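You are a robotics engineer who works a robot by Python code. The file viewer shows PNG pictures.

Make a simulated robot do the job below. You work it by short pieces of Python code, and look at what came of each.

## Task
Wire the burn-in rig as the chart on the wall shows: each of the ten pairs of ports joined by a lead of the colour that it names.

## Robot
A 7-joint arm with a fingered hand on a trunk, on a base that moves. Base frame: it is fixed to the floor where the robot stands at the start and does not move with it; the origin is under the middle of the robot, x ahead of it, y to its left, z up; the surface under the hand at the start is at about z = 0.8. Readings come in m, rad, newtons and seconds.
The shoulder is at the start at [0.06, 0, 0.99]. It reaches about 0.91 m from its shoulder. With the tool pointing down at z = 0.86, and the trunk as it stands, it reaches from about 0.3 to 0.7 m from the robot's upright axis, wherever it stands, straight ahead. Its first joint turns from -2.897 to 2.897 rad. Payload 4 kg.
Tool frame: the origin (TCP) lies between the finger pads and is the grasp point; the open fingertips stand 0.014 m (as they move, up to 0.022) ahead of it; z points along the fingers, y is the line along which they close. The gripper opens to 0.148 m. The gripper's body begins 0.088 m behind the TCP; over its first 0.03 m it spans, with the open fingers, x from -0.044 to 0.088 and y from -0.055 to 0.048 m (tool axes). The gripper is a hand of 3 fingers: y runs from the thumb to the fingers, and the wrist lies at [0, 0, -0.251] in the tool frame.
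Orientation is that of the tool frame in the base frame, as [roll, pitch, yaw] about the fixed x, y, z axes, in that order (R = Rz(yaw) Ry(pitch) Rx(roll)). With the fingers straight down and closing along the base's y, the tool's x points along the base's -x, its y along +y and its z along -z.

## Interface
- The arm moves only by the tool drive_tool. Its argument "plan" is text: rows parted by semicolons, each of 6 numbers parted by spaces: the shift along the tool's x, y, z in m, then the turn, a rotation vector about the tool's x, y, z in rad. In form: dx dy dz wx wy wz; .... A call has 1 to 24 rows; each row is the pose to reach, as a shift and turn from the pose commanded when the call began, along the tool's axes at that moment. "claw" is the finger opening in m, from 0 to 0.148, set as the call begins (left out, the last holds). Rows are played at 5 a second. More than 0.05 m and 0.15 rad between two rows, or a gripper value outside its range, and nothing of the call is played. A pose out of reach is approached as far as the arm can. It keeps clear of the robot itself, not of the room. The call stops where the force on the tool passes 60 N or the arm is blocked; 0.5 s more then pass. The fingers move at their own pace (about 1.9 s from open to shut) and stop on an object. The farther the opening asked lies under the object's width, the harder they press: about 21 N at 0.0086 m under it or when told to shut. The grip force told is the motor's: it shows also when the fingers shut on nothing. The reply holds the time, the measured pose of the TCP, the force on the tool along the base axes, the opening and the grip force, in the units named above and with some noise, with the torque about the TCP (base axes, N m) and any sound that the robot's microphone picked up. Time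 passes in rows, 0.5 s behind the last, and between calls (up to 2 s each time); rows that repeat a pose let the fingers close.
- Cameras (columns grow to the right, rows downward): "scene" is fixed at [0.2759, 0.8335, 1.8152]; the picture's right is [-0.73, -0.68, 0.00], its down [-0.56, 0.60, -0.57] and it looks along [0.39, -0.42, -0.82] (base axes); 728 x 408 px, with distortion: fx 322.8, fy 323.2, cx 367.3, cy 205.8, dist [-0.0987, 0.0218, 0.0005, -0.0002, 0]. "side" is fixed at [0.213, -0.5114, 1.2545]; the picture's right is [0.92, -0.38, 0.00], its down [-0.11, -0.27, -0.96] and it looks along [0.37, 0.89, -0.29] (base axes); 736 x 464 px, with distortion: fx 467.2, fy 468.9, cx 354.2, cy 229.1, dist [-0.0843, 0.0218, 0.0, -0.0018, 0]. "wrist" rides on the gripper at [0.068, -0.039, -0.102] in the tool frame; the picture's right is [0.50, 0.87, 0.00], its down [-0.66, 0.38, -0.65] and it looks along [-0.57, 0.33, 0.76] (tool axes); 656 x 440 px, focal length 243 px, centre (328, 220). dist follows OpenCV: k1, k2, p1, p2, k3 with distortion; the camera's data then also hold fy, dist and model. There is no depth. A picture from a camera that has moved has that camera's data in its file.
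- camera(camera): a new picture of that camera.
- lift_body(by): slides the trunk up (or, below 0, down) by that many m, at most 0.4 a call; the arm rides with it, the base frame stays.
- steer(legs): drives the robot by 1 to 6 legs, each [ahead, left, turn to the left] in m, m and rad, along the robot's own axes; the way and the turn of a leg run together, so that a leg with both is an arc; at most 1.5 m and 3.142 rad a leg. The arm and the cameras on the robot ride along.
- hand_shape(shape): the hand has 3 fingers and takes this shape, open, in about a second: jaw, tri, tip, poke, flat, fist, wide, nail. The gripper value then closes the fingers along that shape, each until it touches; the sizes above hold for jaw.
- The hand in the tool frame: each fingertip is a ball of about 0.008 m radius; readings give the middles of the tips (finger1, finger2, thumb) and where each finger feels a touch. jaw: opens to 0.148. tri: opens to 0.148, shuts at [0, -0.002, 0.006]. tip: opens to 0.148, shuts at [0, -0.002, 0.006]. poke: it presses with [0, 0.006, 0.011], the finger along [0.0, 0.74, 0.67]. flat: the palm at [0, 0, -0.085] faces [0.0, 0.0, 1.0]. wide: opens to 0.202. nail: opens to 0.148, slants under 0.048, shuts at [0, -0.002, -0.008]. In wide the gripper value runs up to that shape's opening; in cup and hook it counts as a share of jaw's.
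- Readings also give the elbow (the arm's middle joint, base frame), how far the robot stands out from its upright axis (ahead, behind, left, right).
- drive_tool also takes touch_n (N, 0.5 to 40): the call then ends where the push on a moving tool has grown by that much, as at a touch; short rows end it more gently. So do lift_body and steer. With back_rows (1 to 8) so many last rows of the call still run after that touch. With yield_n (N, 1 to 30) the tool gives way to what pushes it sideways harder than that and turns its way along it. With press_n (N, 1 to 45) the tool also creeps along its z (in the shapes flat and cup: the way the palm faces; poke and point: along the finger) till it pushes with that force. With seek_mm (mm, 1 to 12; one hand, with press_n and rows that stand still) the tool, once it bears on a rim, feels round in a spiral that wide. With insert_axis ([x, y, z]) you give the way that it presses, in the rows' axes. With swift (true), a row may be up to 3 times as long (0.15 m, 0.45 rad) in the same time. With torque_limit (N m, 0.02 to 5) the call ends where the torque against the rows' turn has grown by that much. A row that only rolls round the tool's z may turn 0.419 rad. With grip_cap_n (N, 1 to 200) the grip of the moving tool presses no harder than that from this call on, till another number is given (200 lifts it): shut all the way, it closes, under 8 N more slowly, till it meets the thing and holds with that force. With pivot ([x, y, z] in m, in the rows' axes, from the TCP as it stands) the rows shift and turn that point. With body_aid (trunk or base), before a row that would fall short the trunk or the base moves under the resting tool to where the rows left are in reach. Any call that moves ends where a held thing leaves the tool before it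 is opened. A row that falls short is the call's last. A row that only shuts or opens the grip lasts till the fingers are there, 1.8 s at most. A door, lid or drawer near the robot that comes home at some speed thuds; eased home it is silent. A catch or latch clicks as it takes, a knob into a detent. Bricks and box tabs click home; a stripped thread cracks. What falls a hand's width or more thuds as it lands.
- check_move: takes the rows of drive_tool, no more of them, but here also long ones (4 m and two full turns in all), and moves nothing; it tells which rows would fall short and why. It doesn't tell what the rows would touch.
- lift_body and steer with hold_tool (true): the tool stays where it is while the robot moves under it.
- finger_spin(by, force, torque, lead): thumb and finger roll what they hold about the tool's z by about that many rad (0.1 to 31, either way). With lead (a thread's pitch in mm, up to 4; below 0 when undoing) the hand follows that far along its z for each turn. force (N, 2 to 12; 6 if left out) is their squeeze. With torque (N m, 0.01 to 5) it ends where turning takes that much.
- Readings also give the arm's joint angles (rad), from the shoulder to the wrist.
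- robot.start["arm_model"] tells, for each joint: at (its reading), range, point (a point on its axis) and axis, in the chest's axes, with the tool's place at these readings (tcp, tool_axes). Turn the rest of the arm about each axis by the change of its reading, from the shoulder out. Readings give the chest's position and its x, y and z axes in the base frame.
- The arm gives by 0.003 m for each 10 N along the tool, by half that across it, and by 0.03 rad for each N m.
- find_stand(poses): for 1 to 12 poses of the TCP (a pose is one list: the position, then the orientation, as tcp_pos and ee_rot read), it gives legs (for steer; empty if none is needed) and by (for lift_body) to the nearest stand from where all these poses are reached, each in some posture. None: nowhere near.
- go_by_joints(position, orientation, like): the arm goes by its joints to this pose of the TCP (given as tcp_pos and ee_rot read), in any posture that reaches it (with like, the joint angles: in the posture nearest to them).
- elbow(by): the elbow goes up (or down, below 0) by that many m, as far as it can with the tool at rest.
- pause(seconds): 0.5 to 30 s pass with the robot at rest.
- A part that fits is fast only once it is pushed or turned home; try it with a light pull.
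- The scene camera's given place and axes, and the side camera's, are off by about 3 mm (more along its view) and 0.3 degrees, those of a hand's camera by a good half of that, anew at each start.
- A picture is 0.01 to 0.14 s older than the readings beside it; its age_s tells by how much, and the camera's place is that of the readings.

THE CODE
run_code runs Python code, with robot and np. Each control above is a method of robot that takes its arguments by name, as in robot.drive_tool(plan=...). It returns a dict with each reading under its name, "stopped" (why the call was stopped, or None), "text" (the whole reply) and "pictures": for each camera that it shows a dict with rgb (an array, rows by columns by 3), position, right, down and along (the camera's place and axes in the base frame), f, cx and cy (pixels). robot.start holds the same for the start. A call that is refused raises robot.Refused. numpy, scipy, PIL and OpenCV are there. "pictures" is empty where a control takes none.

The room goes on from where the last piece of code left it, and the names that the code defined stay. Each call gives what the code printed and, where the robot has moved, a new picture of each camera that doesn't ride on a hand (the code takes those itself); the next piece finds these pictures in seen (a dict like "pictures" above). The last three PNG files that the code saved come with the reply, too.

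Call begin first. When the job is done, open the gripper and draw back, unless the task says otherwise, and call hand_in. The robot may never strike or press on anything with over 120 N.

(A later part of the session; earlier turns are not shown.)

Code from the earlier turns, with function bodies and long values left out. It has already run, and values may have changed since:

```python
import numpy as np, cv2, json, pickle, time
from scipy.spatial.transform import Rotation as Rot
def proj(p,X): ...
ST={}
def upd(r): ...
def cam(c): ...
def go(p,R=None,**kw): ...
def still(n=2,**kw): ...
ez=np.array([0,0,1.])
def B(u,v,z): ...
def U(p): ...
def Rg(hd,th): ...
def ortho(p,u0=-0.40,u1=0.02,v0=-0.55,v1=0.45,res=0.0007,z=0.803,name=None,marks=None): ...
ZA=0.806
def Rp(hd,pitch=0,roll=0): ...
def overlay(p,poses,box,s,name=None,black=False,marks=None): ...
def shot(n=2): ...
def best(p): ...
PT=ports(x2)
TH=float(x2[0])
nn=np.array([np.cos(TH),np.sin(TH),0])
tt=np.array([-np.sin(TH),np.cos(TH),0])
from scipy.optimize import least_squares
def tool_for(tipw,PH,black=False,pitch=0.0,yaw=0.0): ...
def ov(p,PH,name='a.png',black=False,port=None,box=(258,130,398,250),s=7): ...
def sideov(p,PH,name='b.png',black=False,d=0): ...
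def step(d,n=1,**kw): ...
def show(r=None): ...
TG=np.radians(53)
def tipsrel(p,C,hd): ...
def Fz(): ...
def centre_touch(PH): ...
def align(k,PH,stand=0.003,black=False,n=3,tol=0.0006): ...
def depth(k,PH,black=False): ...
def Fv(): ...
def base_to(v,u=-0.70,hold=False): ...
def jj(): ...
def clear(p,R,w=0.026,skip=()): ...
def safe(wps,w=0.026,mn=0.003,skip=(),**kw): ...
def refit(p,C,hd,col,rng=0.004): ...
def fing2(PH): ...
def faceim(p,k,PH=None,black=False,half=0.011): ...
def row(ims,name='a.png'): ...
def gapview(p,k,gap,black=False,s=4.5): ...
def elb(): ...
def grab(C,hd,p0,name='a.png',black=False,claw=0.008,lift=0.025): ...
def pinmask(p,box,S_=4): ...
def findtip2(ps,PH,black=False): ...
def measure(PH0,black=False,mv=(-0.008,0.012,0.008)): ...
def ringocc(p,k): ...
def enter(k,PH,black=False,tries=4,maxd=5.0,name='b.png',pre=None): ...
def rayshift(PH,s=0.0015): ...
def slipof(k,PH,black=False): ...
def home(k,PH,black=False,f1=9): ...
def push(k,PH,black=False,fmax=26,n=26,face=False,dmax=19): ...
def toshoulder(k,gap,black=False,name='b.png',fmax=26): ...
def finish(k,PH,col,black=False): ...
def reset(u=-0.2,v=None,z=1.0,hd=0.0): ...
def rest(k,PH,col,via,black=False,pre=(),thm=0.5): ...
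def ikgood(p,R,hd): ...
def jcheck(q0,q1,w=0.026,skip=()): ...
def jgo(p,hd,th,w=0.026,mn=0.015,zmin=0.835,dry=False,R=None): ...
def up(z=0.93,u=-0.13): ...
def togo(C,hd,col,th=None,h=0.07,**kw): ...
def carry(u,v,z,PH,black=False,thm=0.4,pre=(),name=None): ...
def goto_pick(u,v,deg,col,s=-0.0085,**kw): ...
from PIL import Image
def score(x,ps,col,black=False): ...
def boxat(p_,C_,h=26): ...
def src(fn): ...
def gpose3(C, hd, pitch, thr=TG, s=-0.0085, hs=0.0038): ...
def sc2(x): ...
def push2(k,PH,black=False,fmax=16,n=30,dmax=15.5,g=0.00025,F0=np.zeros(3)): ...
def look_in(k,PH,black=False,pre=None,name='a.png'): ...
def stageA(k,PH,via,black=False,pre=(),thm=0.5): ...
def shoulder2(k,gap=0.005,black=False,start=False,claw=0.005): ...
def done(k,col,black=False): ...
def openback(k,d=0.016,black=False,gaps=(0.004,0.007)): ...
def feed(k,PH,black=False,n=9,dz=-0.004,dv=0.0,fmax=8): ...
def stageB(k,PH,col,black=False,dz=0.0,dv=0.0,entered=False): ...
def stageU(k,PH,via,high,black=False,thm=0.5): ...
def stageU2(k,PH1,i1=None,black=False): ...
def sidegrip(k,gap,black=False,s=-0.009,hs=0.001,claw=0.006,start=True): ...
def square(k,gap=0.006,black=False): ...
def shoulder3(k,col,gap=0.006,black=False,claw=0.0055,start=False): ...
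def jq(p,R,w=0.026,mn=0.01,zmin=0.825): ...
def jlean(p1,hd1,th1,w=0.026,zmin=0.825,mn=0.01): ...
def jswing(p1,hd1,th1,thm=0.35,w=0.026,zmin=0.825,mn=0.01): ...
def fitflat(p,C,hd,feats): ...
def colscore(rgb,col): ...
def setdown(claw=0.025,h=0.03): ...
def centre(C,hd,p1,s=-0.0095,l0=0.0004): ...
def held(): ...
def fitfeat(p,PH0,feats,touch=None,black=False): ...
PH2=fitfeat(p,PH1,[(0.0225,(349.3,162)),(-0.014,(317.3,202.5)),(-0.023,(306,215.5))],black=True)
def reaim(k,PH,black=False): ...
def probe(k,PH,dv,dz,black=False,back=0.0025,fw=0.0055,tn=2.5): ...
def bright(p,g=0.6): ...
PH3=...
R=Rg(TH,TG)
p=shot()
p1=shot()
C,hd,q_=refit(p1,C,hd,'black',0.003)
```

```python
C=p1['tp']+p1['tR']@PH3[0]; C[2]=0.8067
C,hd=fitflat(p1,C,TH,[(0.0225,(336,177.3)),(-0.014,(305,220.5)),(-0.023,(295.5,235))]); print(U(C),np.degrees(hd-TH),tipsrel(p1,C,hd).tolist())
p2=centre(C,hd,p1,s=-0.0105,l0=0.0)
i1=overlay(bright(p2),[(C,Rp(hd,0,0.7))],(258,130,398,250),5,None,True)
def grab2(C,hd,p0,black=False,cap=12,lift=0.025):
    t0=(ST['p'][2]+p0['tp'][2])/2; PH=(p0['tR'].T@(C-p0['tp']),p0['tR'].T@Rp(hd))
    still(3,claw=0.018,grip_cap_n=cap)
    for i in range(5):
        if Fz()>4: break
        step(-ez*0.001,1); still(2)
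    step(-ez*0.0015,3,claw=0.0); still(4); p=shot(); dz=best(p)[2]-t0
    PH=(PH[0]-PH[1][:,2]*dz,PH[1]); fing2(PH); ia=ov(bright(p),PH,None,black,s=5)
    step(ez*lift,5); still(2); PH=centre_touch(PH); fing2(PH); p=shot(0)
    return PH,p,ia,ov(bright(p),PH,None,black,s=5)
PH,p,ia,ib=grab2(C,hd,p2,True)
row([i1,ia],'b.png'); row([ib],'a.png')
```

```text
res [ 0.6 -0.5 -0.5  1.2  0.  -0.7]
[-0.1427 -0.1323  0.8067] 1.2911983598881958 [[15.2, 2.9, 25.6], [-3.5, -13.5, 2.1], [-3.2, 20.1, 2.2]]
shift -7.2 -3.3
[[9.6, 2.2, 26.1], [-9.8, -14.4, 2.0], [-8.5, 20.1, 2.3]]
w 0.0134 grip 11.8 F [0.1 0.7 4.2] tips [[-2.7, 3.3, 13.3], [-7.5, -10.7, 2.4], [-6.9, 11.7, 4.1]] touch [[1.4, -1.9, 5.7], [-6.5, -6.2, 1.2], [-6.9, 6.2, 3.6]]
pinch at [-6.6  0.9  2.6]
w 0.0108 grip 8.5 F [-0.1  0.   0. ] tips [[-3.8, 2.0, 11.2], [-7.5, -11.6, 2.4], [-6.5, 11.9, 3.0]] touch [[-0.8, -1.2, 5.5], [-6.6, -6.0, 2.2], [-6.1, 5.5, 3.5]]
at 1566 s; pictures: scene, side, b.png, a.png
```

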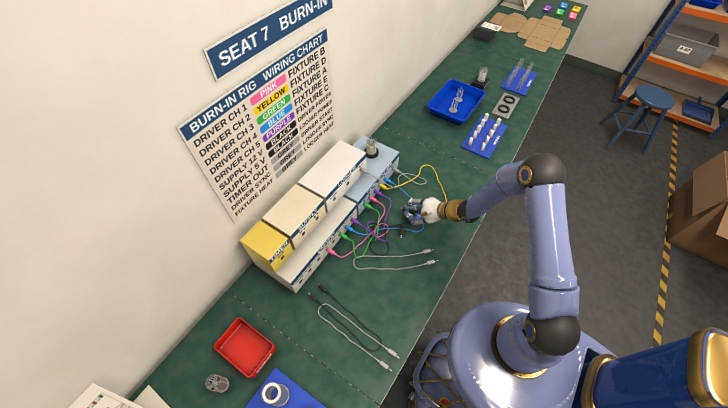

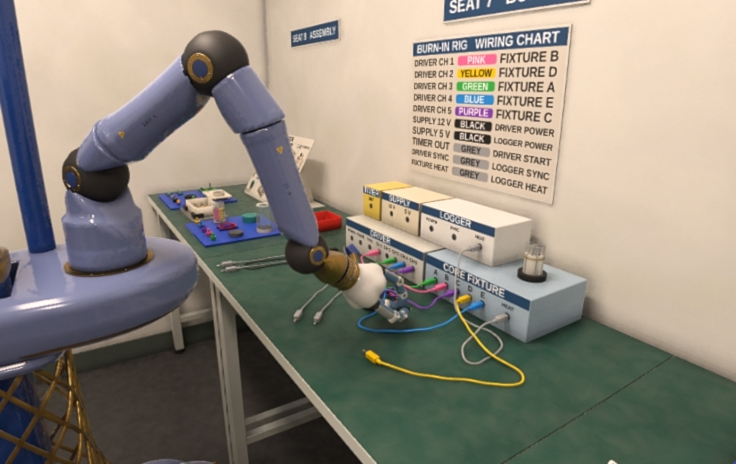

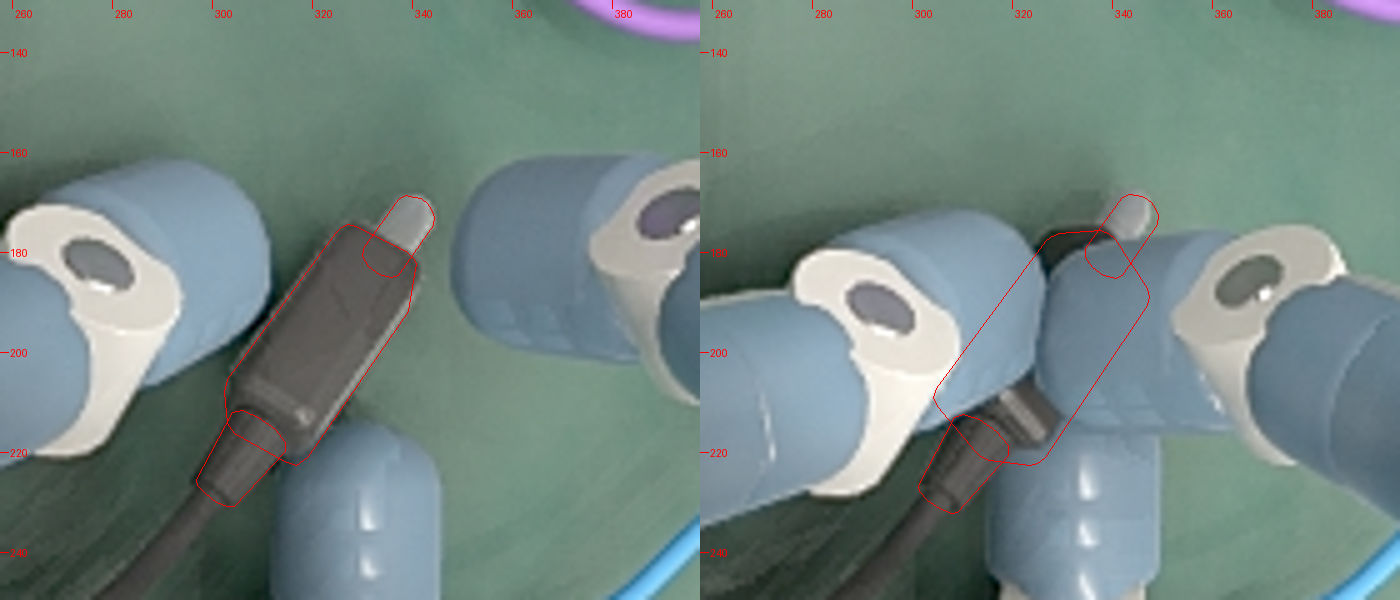

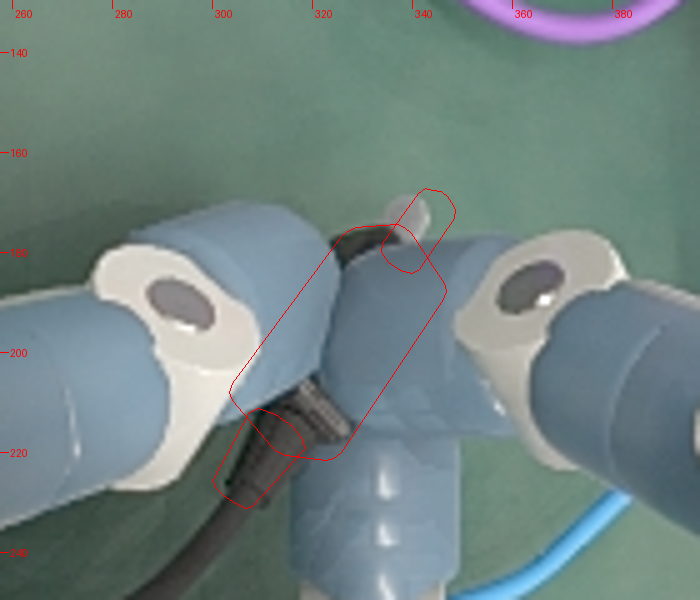

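```python
PH1=fitfeat(p,PH,[(0.0225,(339.3,172)),(-0.014,(314.5,214)),(-0.023,(307,227))],black=True)
G,R=tool_for(PT['LPOW']-0.012*nn,PH1,True)
safe([(B(-0.15,-0.09,0.90),R),(G-0.09*nn+0.015*ez,R),(G,R)],w=0.014,step=0.015,astep=0.06); still(2); fing2(PH1)
p=shot(0); row([ov(bright(p),PH1,None,True,'LPOW',box=(280,135,375,245),s=7)],'a.png'); sideov(p,PH1,'b.png',True); jj()
```

```text
d [ 0.7 -0.1 -1.6] [-1.2 -8.8] res [ 0.1 -0.1 -0.2  0.5  0.1 -0.3  0.1 -0.1  0.2 -0.2 -0.6] axis yaw,pitch [ 0.1 -9.2] tip [-0.1192 -0.1324  0.8223]
w 0.011 grip 7.9 F [-0.  -0.  -0.6] tips [[-6.9, 1.5, 13.0], [-7.1, -11.6, 3.0], [-8.1, 11.9, 3.4]] touch [[-5.1, -0.0, 5.8], [-7.9, -6.1, 2.1], [-7.7, 6.2, 3.9]]
q [0.524, 0.817, 0.316, 1.862, -0.319, -0.555, 0.97] elbow [-0.41  0.02  1.31]
at 1572 s; pictures: scene, side, a.png, b.png
```

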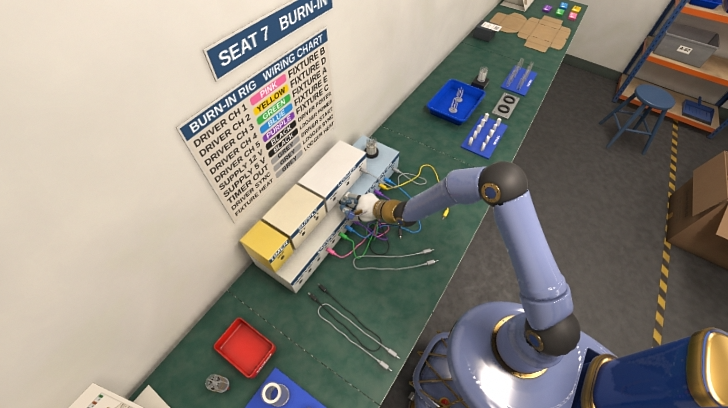

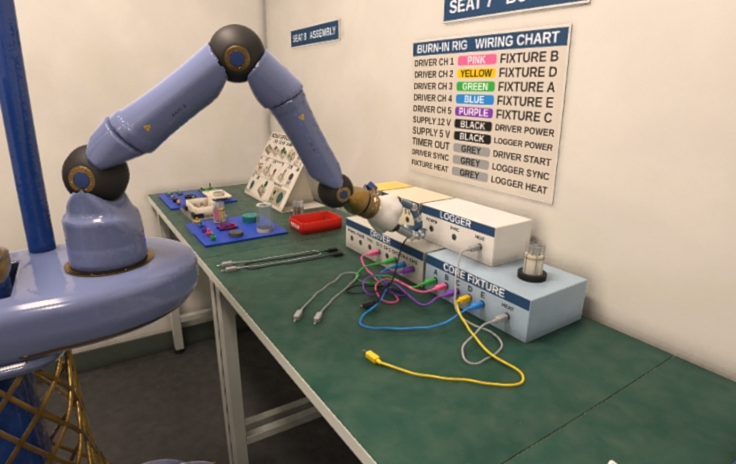

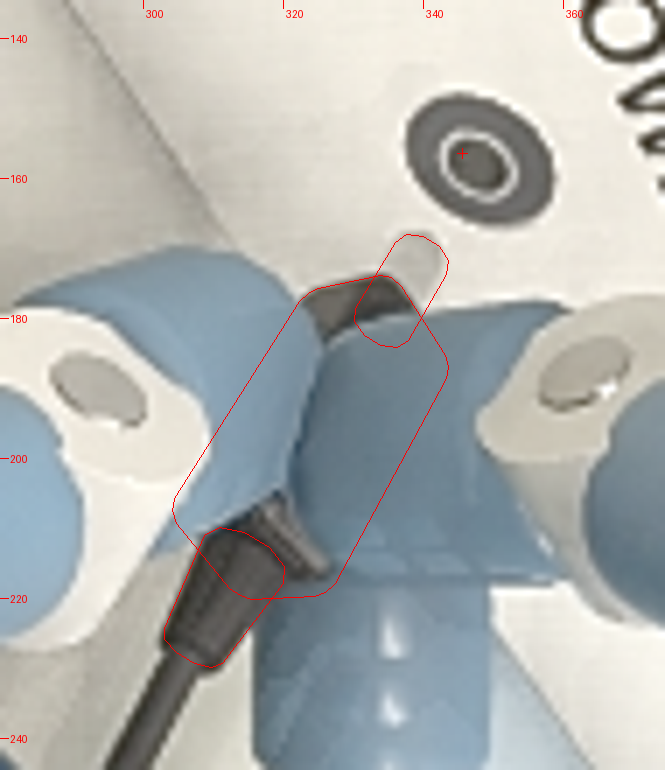

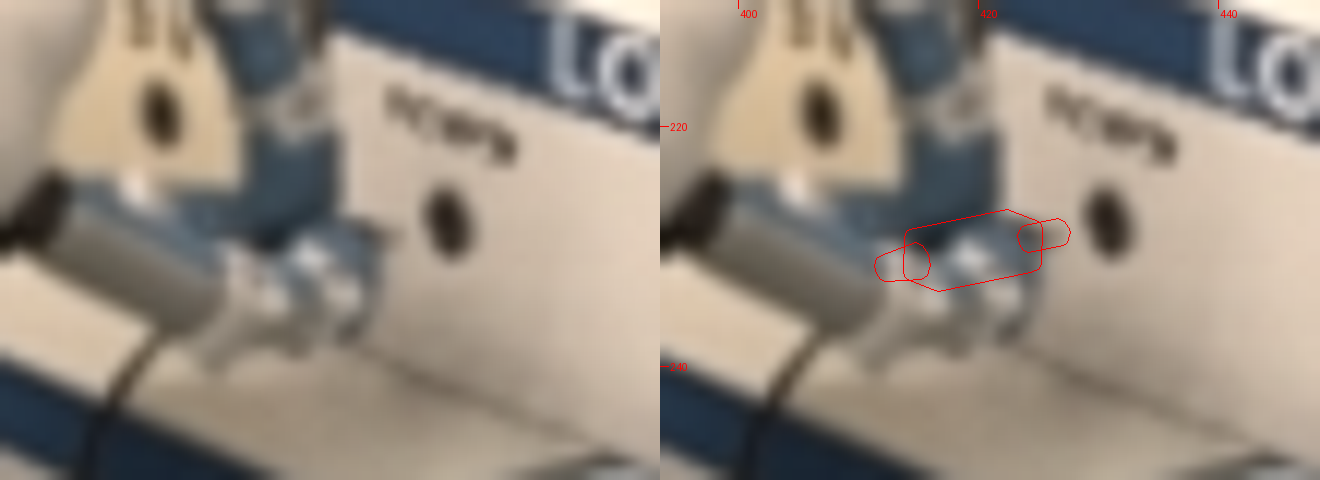

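```python
go(G+0.007*nn,R,step=0.003,quiet=True)
align('LPOW',PH1,0.003,True,n=4)
p=shot(); i0=faceim(p,'LPOW',PH1,True)
r=step(nn*0.007,10,touch_n=2.5); still(2); p=shot(0); print(r['stopped'],depth('LPOW',PH1,True),Fv())
row([i0.resize((605,605)),faceim(p,'LPOW',PH1,True).resize((605,605)),ov(bright(p),PH1,None,True,'LPOW',box=(290,130,385,240),s=5.5)])
```

```text
port seen off [-0.   1.2  0.3] tip err [-1.   1.4  1.7]
port seen off [ 0.  -1.2 -0.3] tip err [ 0.3 -0.4  0.5]
port seen off [ 0.  -1.2 -0.2] tip err [ 0.4 -0.4  0.1]
stopped in row 7: the force on the tool changed by as much as was asked; the commanded pose now lies on the row's line, as far along as the tool got 0.7706997769726115 [-0.5  0.  -0.2]
at 1582 s; pictures: scene, side, a.png
```

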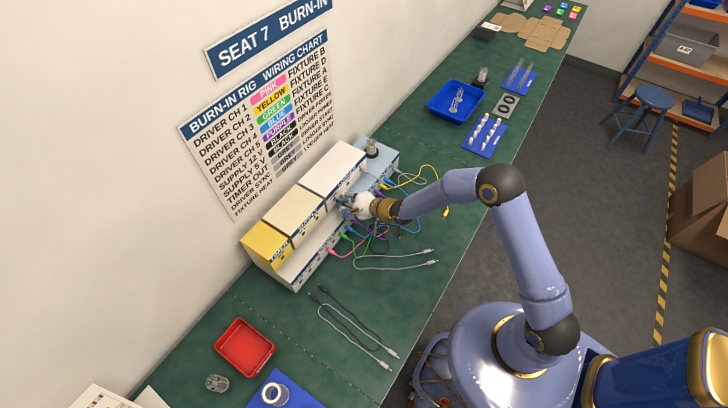

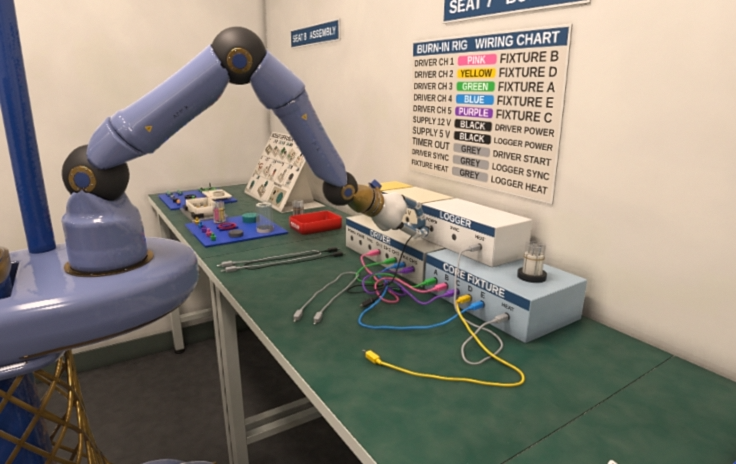

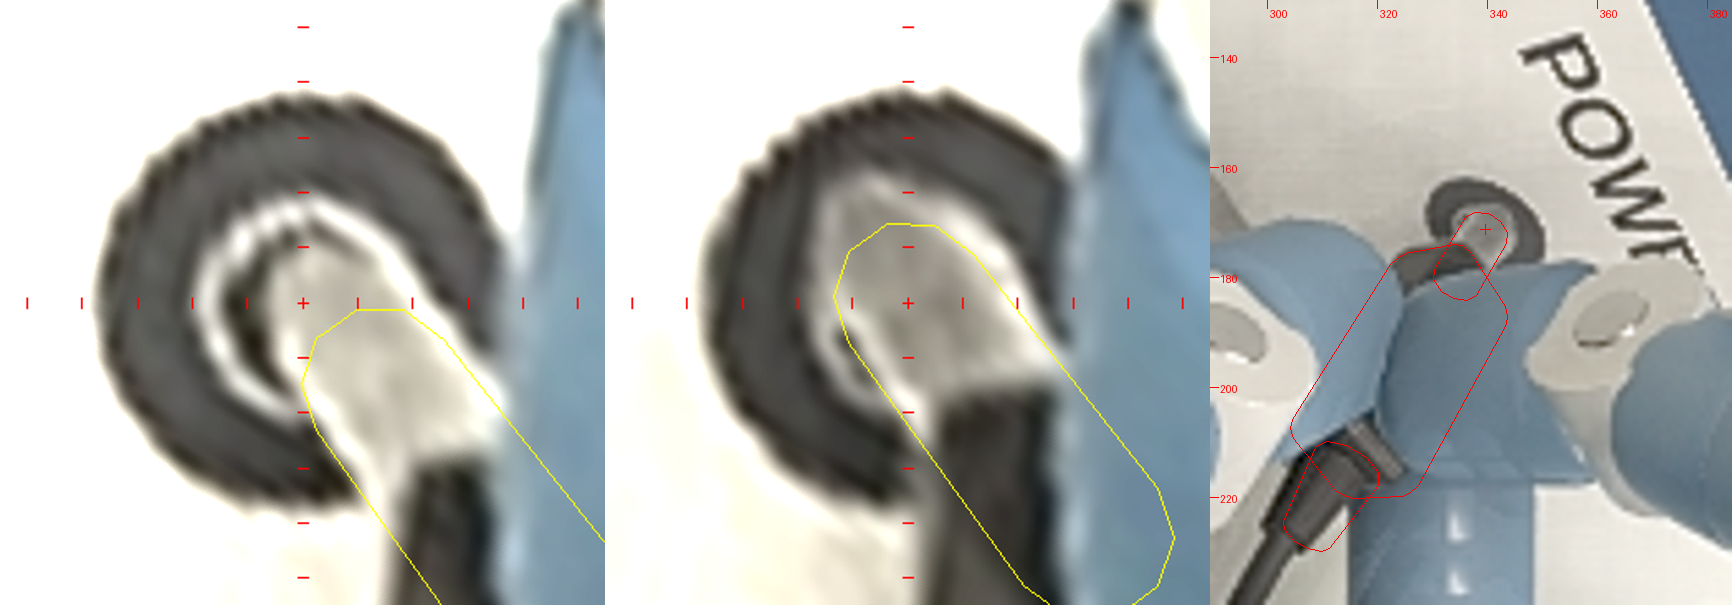

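```python
p,i1=probe('LPOW',PH1,-0.0014,-0.0026,True,back=0.002,fw=0.006)
row([i1.resize((605,605)),ov(bright(p),PH1,None,True,'LPOW',box=(290,130,385,240),s=5.5)]); fing2(PH1)
```

```text
depth 1.6 [-0.1 -0.2  0.3] stopped in row 10: the force on the tool changed by as much as was asked; the commanded pose now lies on the row's line, as far along as the tool got
w 0.0106 grip 5.9 F [-0.1 -0.2  0.3] tips [[-6.7, 3.4, 12.7], [-7.9, -11.0, 2.4], [-8.3, 12.1, 2.6]] touch [None, [-8.7, -5.3, 1.8], [-8.9, 6.1, 1.6]]
at 1588 s; pictures: scene, side, a.png
```

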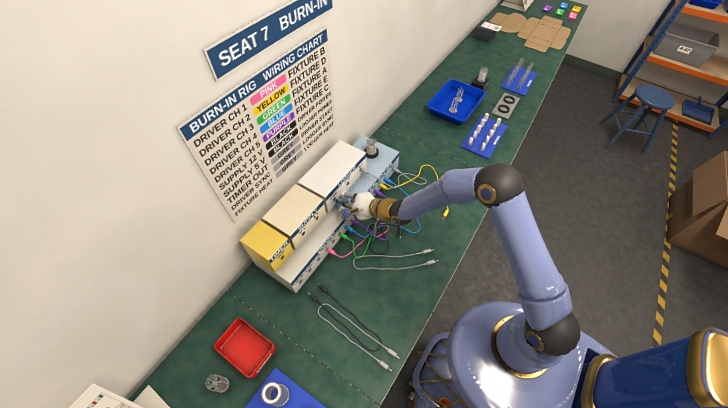

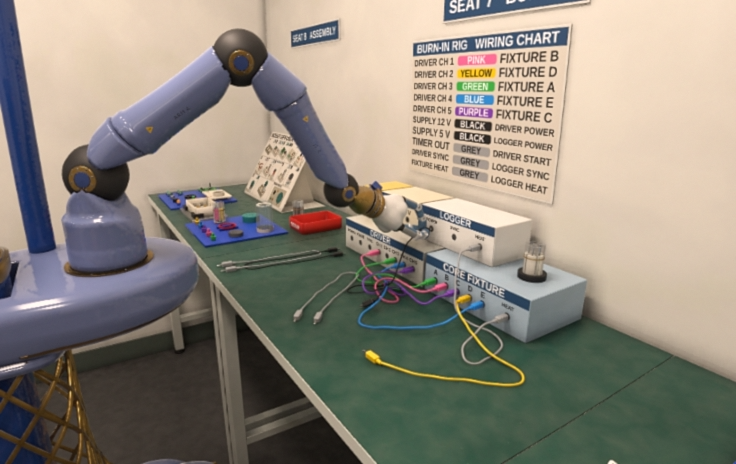

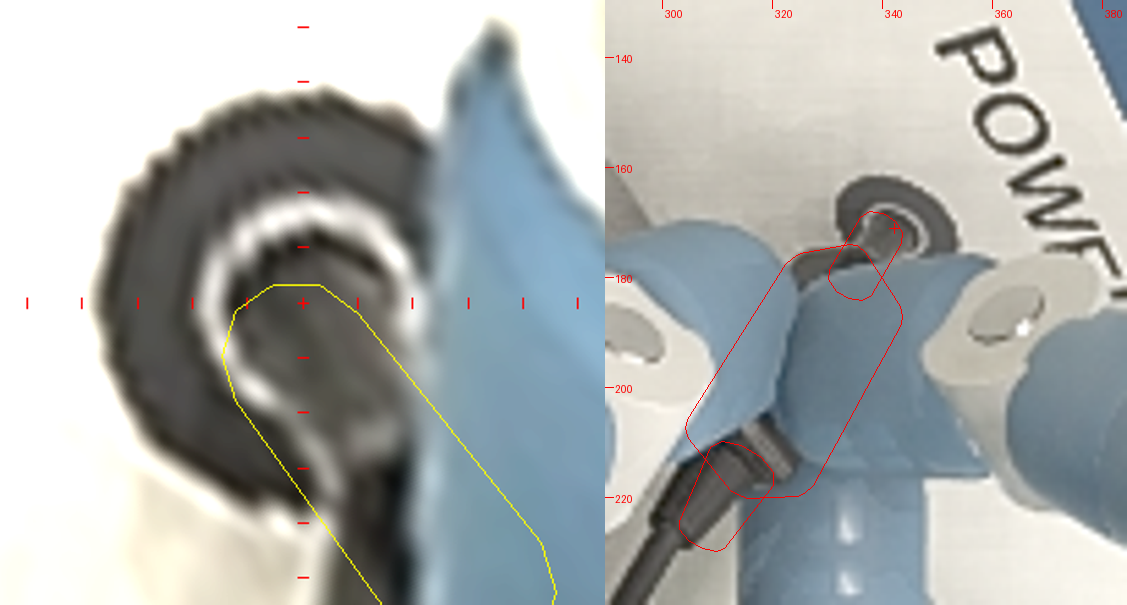

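```python
PH2=fitfeat(p,PH1,[(0.0225,(340.5,171.3)),(-0.014,(311.3,213.8)),(-0.023,(302,225.5))],black=True)
def level(PH,black=False,n=3):
    L=0.024 if black else 0.027
    Rn=Rp(TH)@PH[1].T; rv=Rot.from_matrix(ST['R'].T@Rn).as_rotvec(); piv=PH[0]+PH[1][:,0]*L
    print('turn deg',np.degrees(np.linalg.norm(rv)).round(1))
    upd(robot.drive_tool(plan=';'.join('0 0 0 %.5f %.5f %.5f'%tuple(rv*(i+1)/n) for i in range(n)),pivot=[float(x) for x in piv]))
level(PH2,True)
p=shot(); i1=ov(bright(p),PH2,None,True,'LPOW',box=(290,130,385,240),s=5); print(Fv())
for i in range(6):
    r=step(0.0012*nn,1); print(round(depth('LPOW',PH2,True),1),Fv(),r.get('heard'))
    if -Fv()[0]>10: break
p=shot(); row([i1,ov(bright(p),PH2,None,True,'LPOW',box=(290,130,385,240),s=5),faceim(p,'LPOW',PH2,True).resize((550,550))]); fing2(PH2)
```

```text
d [ 0.3  0.3 -1.2] [-0.5  5.6] res [ 0.2  0.1 -0.4 -0.2  0.6  0.3  0.5 -1.   0.1 -0.1  0.4] axis yaw,pitch [-0.6  5.5] tip [0.062  0.0239 0.9241]
turn deg 5.4
[-1.6  0.  -0.4]
1.0 [-1.8 -0.6 -0.4] None
3.3 [-3.9  0.3  1.3] None
3.4 [-3.4 -0.3  0.6] None
4.5 [-4.2  0.2  0.9] None
5.4 [-5.4 -0.6  0.7] None
6.0 [-8.6 -1.1  2.4] None
w 0.0109 grip 11.5 F [-7.3 -0.6  2. ] tips [[-7.6, 1.2, 14.0], [-8.6, -11.0, 3.2], [-7.8, 10.6, 5.4]] touch [[-1.8, 2.1, 5.8], [-7.9, -6.1, 4.6], [-7.7, 6.0, 5.2]]
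at 1593 s; pictures: scene, side, a.png
```

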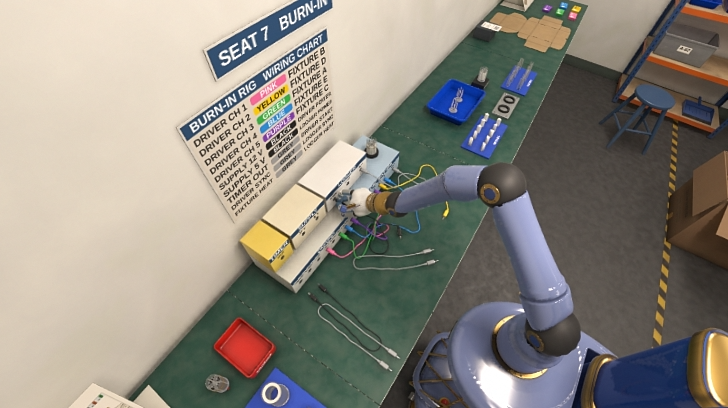

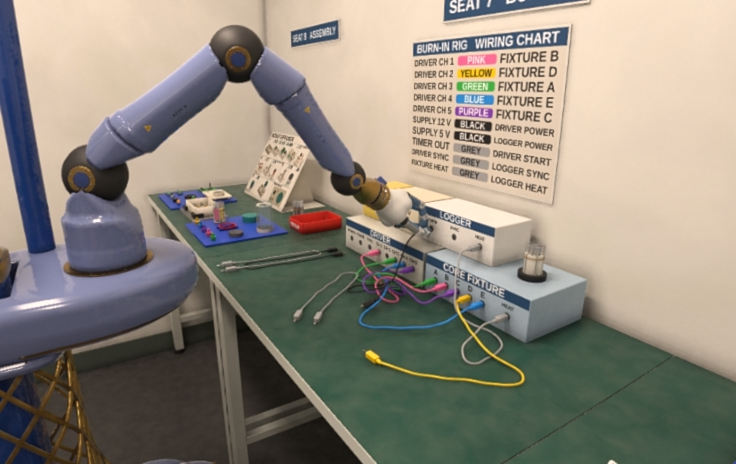

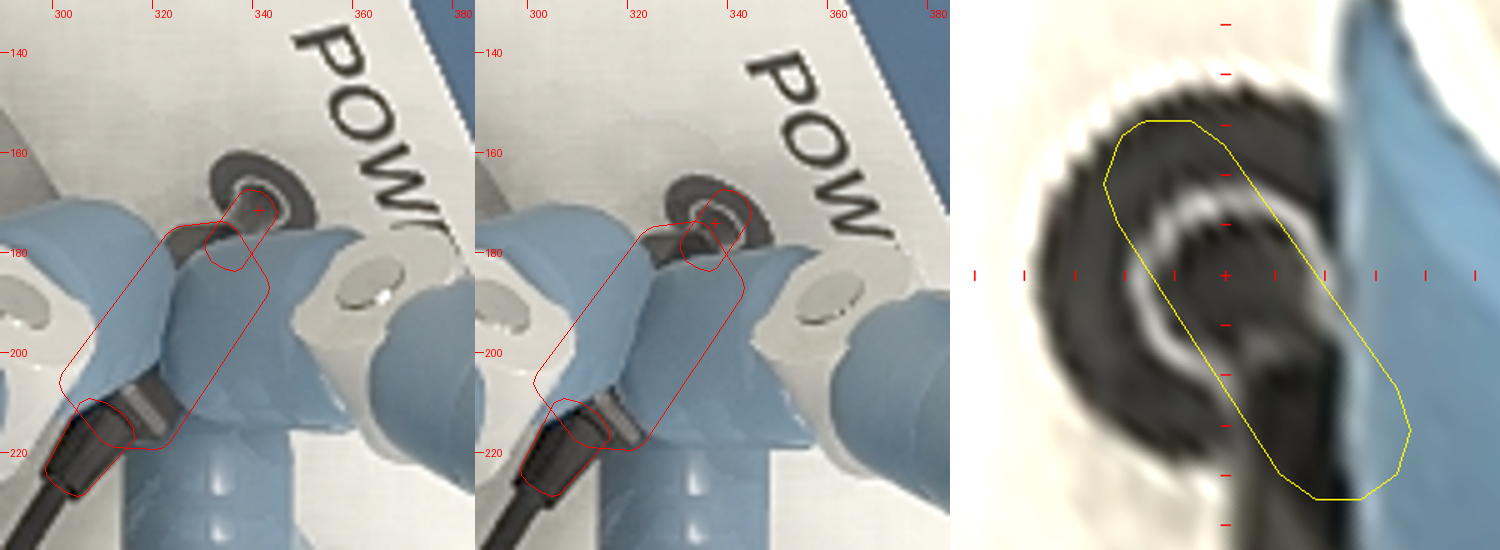

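```python
res=push2('LPOW',PH2,True,fmax=14,dmax=13,g=0.00015)
if res=='snap': done('LPOW','black',True)
else:
    p=shot(); row([ov(bright(p),PH2,None,True,'LPOW',box=(290,130,385,240),s=5),gapview(bright(p),'LPOW',0.005,True,s=5.5)]); fing2(PH2)
```

```text
snap 6.2:-8,-1.9,1.6 | 5.8:-8,0.2,0.5 | 5.8:-8,0.5,1.5 | 6.2:-11,-0.2,0.8 | 6.7:-11,-0.5,1.1 | 7.0:-12,0.3,2.0 | 11.8:-9,0.3,2.0 | 12.3:-10,0.2,0.4 [snap] w 0.0107
t 1600.0 uvz [0.0306 0.0245 0.9397] F [ 0.7 -0.   0.2] w 0.0222 grip 0.1 stop  {} touch []
t 1601.2 uvz [0.0214 0.0262 0.9597] F [-0.2  0.4 -0.4] w 0.0222 grip 0.0 stop  {} touch []
at 1603 s; pictures: scene, side, a.png
```

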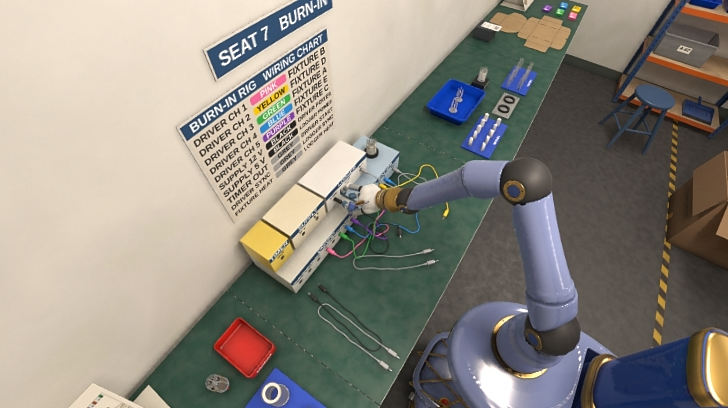

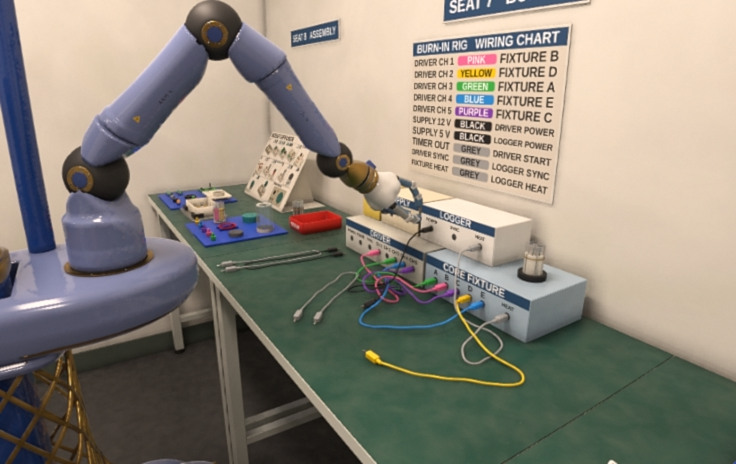

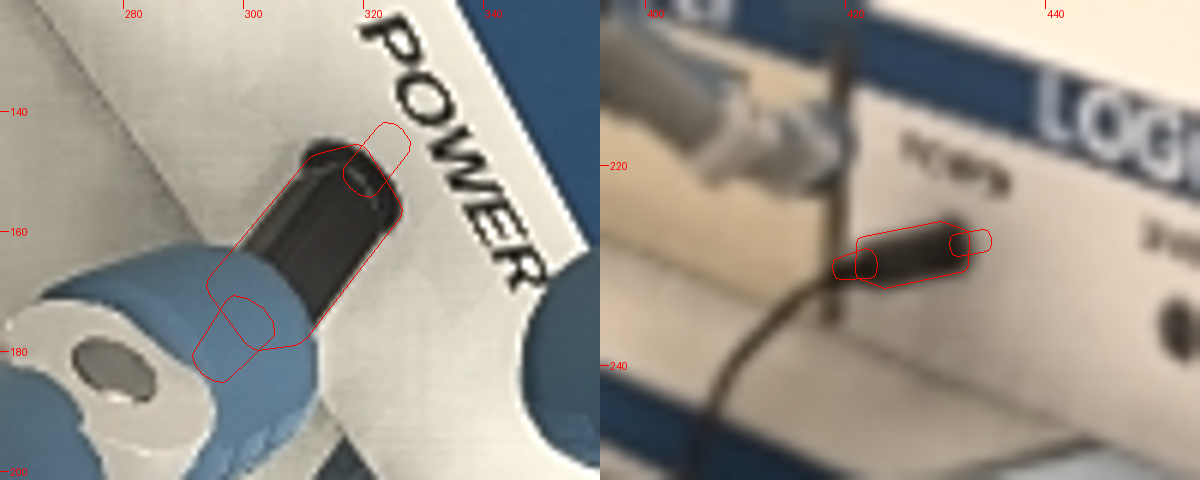

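```python
safe([(B(-0.14,0.02,1.0),ST['R'])])
base_to(0.0)
jswing(B(-0.2,-0.06,0.95),TH,0.45)
p=shot(); ortho(bright(p,0.8),-0.26,-0.04,-0.14,0.06,0.0002,0.806,'b.png')
ortho(cam('scene'),name='a.png',v0=-0.5,v1=0.42)
```

```text
base (array([-0.6979,  0.0037]), 0.148) None
at 1608 s; pictures: scene, side, b.png, a.png
```

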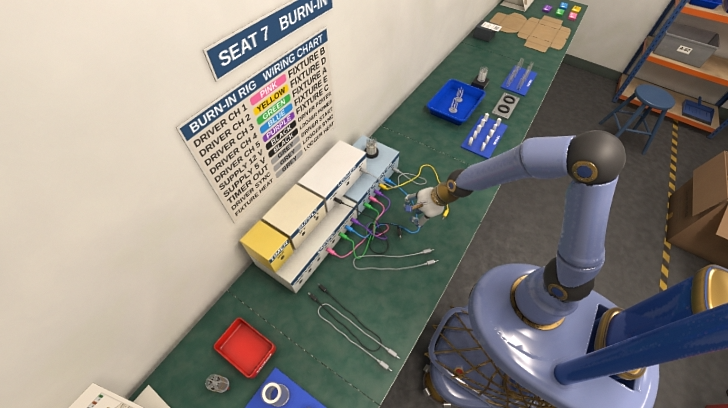

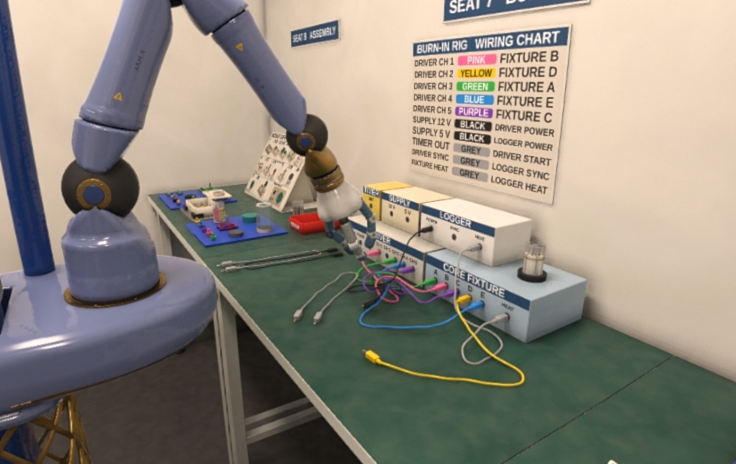

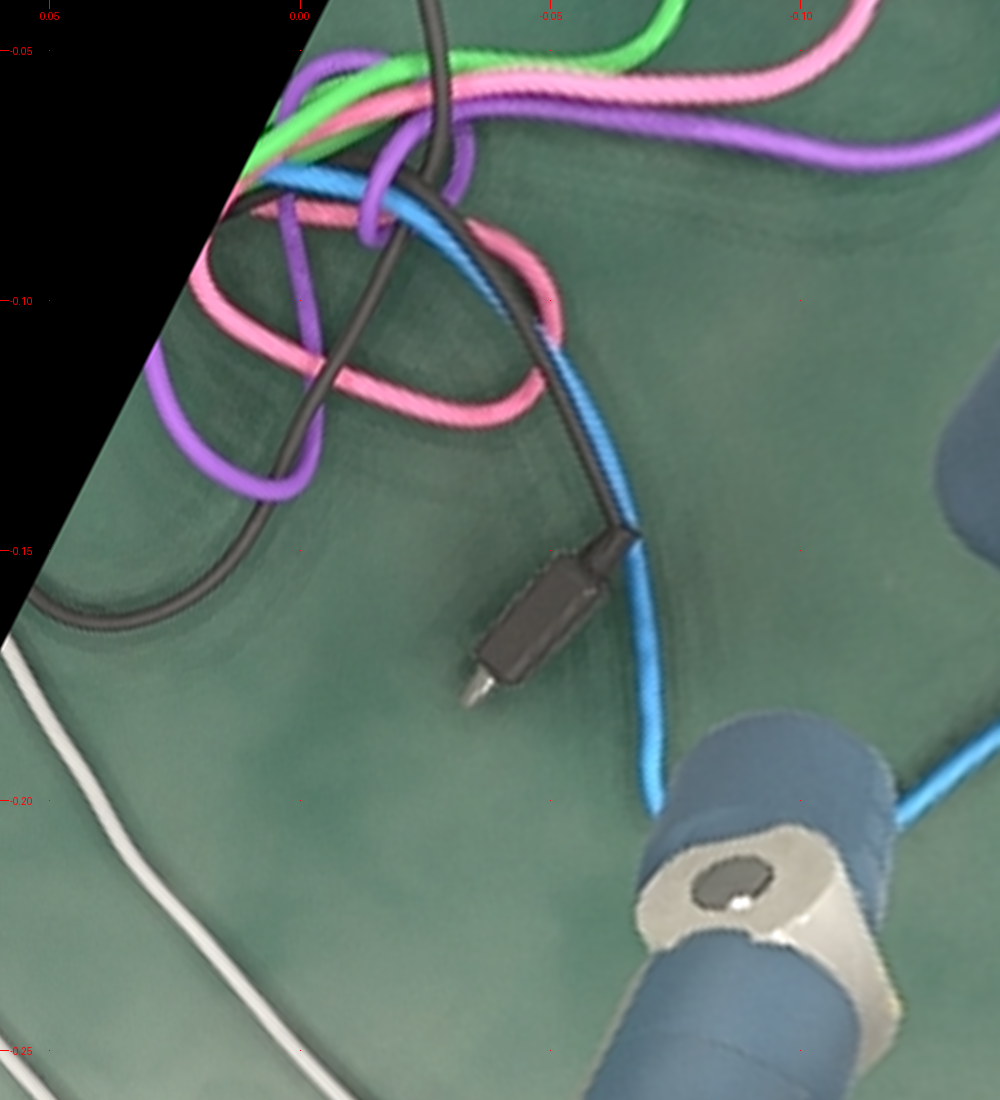

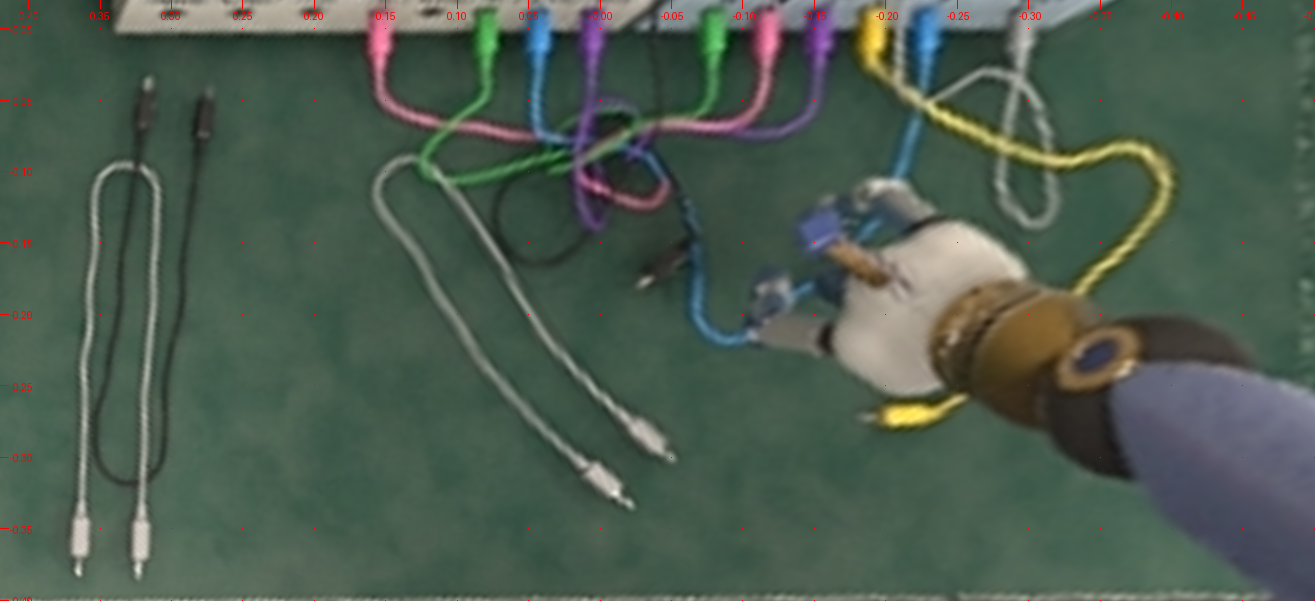

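```python
pA=p
step(0.06*tt-0.03*ez+0.01*nn,5); pB=shot()
c0=B(-0.165,-0.047,0.812)
ims=[]
for p_ in (pA,pB):
    ims.append(overlay(bright(p_),[],boxat(p_,c0,45),7))
row(ims)
```

```text
at 1610 s; pictures: scene, side, a.png
```

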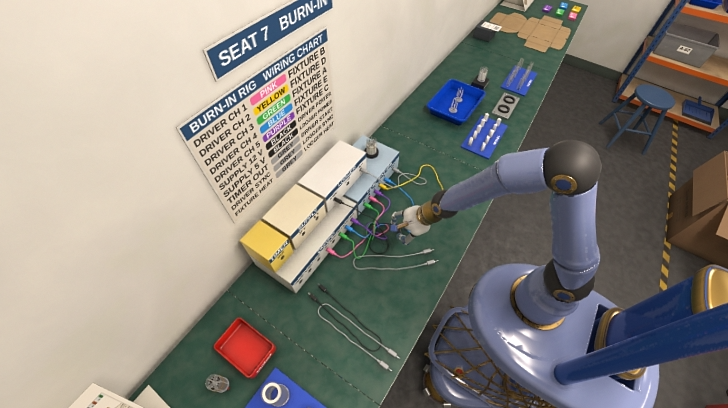

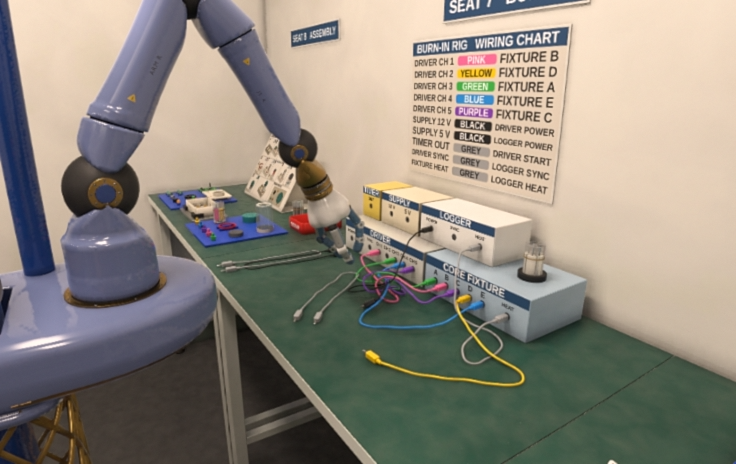

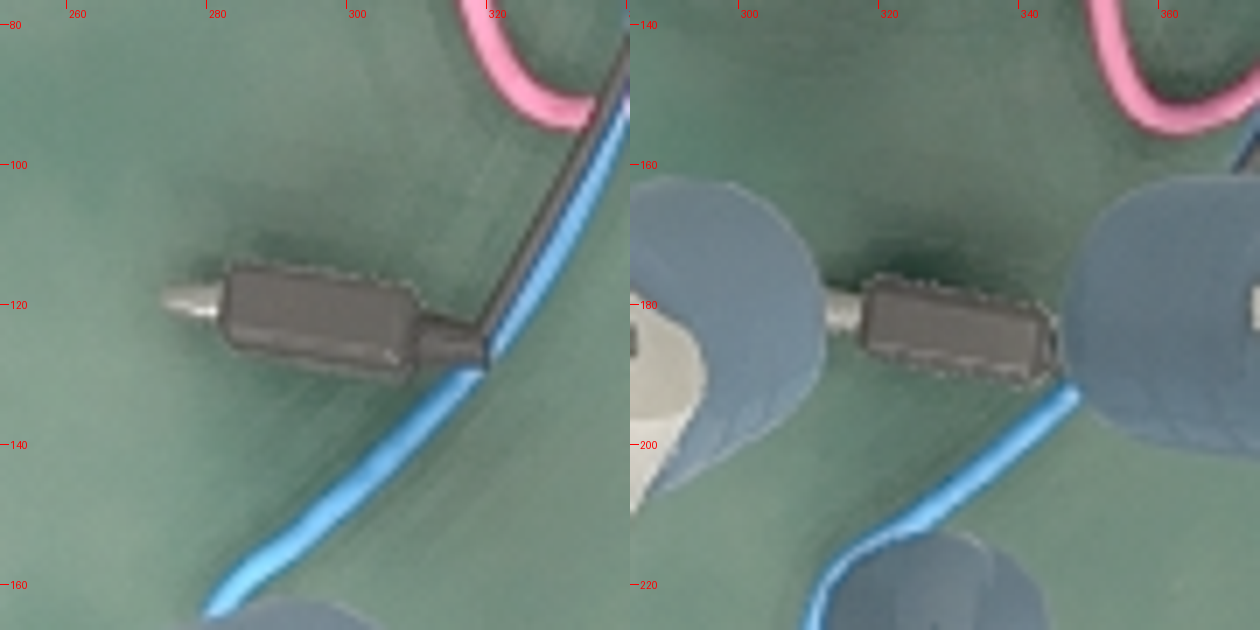

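```python
def fit3(obs,C0,hd0,p0_=-0.3):
    def res(x):
        C_=B(*x[:3]); a=Rp(TH+x[3],x[4])[:,0]
        return np.concatenate([np.ravel(proj(p_,C_+s*a))-np.array(uv) for p_,s,uv in obs])
    s=least_squares(res,np.r_[U(C0),hd0,p0_],x_scale=[.001]*3+[.03]*2); x=s.x
    print(x[:3].round(4),np.degrees(x[3:]).round(1),s.fun.round(1)); return B(*x[:3]),TH+x[3],x[4]
Cg,hdg,pg=fit3([(pA,0.0225,(274.5,119.5)),(pA,0.0135,(283,120.3)),(pA,-0.0135,(309,124.7)),(pA,-0.023,(320,126.5)),(pB,0.0135,(318.5,181.3)),(pB,-0.0135,(344.5,186.3))],c0,np.radians(140))
print(U(Cg+Rp(hdg,pg)[:,0]*0.024))
for thr in (53,58):
    G,R=gpose3(Cg,hdg,pg,np.radians(thr),s=-0.007,hs=0.001)
    print(U(G),U(G-0.251*R[:,2]),clear(G,R,0.026)); 
    th_=np.radians(thr)+pg; print(np.degrees(th_)); jgo(G+0.06*ez,hdg,th_,dry=True)
```

```text
[-0.1661 -0.0454  0.8176] [139.1 -35.9] [ 0.2 -0.4  0.4  0.1  1.1 -0.1 -0.3 -0.4 -0.8  0.3 -0.6  0.4]
[-0.1808 -0.0327  0.8035]
[-0.1668 -0.0448  0.8306] [-0.1112 -0.0931  1.0706] (0.0708, 'A', 16)
17.068335346572233
[ 0.18  0.81  0.01  1.47  0.16  1.12 -1.65] 0.0 ((0.0993, 'A', 15), np.float64(0.872), np.float64(1.313), np.float64(0.026))
[-0.1663 -0.0453  0.8311] [-0.095  -0.1071  1.0637] (0.0672, 'A', 16)
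22.06833534657224
[ 0.2   0.87  0.01  1.37  0.19  1.24 -1.67] 0.0 ((0.094, 'A', 16), np.float64(0.87), np.float64(1.297), np.float64(0.029))
at 1610 s; pictures: none, as the robot has not moved
```

```python
thr=np.radians(57); G,R=gpose3(Cg,hdg,pg,thr,s=-0.008,hs=0.0005); th_=thr+pg
still(1,claw=0.025)
jswing(G+0.075*ez,hdg,th_); jj()
go(G+0.022*ez,R,step=0.01,quiet=True); pC=shot()
row([overlay(bright(pC),[(Cg,Rp(hdg,pg))],(248,120,398,270),5,None,True)]); show()
```

```text
q [0.227, 0.84, 0.061, 1.377, 0.143, 1.255, -1.637] elbow [-0.37 -0.06  1.31]
t 1615.5 uvz [-0.1668 -0.0467  0.8527] F [ 0.2 -0.1 -0. ] w 0.0243 grip 0.0 stop  {} touch []
at 1616 s; pictures: scene, side, a.png
```

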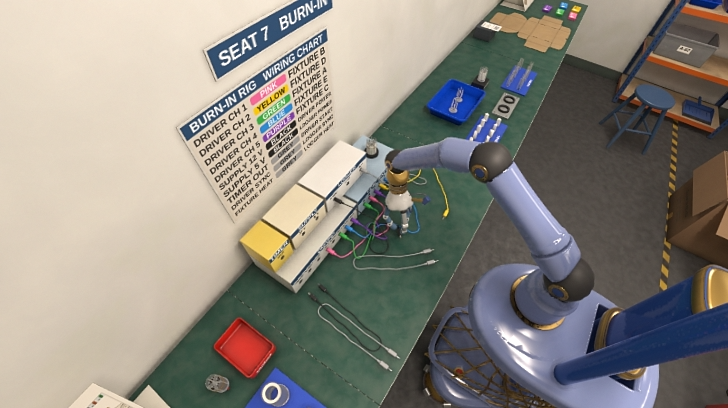

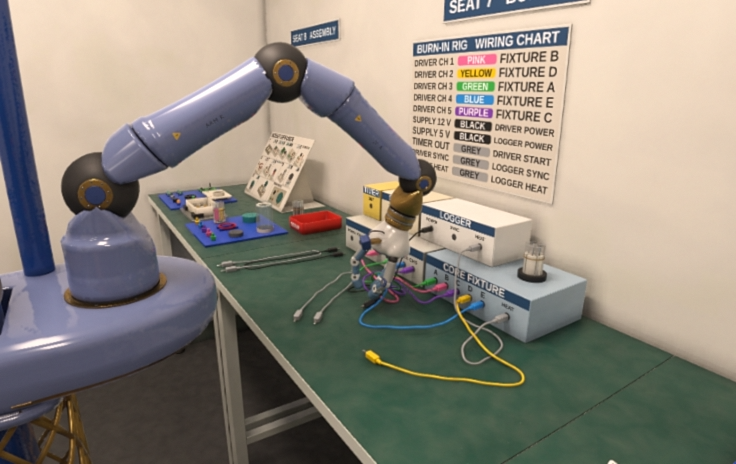

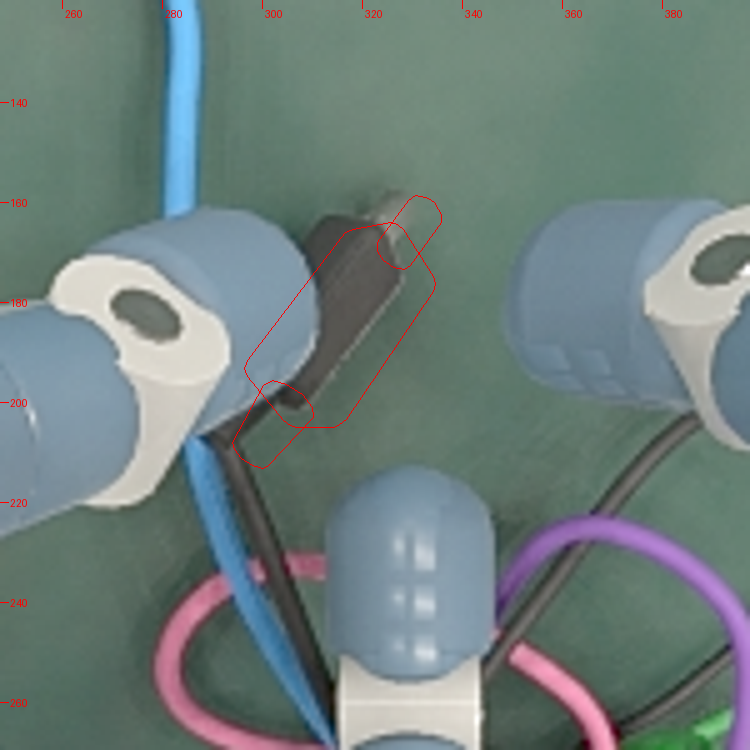

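```python
Cg,hdg,pg=fit3([(pA,0.0225,(274.5,119.5)),(pA,0.0135,(283,120.3)),(pA,-0.0135,(309,124.7)),(pA,-0.023,(320,126.5)),(pB,0.0135,(318.5,181.3)),(pB,-0.0135,(344.5,186.3)),(pC,0.0225,(326.5,161)),(pC,-0.023,(291.5,206))],Cg,hdg-TH,pg)
G,R=gpose3(Cg,hdg,pg,thr,s=-0.008,hs=0.0005)
go(G+0.018*ez,R,step=0.004,quiet=True); go(G,R,step=0.003,quiet=True); pD=shot(); pD['tp']=best(pD); show()
Rq=Rp(hdg,pg); print(((np.array(ST['r']['fingertips'])@pD['tR'].T+pD['tp']-Cg)@Rq*1e3).round(1).tolist())
row([overlay(bright(pD),[(Cg,Rq)],(258,130,398,260),5.5,None,True)])
```

```text
[-0.1652 -0.0475  0.8115] [138.3 -34.8] [ 0.8  0.   0.9  0.7  1.   0.7 -0.6  0.4 -1.1 -0.6 -1.6 -0.5  0.5 -0.1  0.   0.8]
t 1619.0 uvz [-0.1638 -0.0479  0.8251] F [-0.2  0.4  0.2] w 0.0243 grip 0.1 stop  {} touch []
[[7.4, 0.2, 24.7], [-9.4, -17.1, -1.1], [-10.0, 17.1, -2.2]]
at 1619 s; pictures: scene, side, a.png
```

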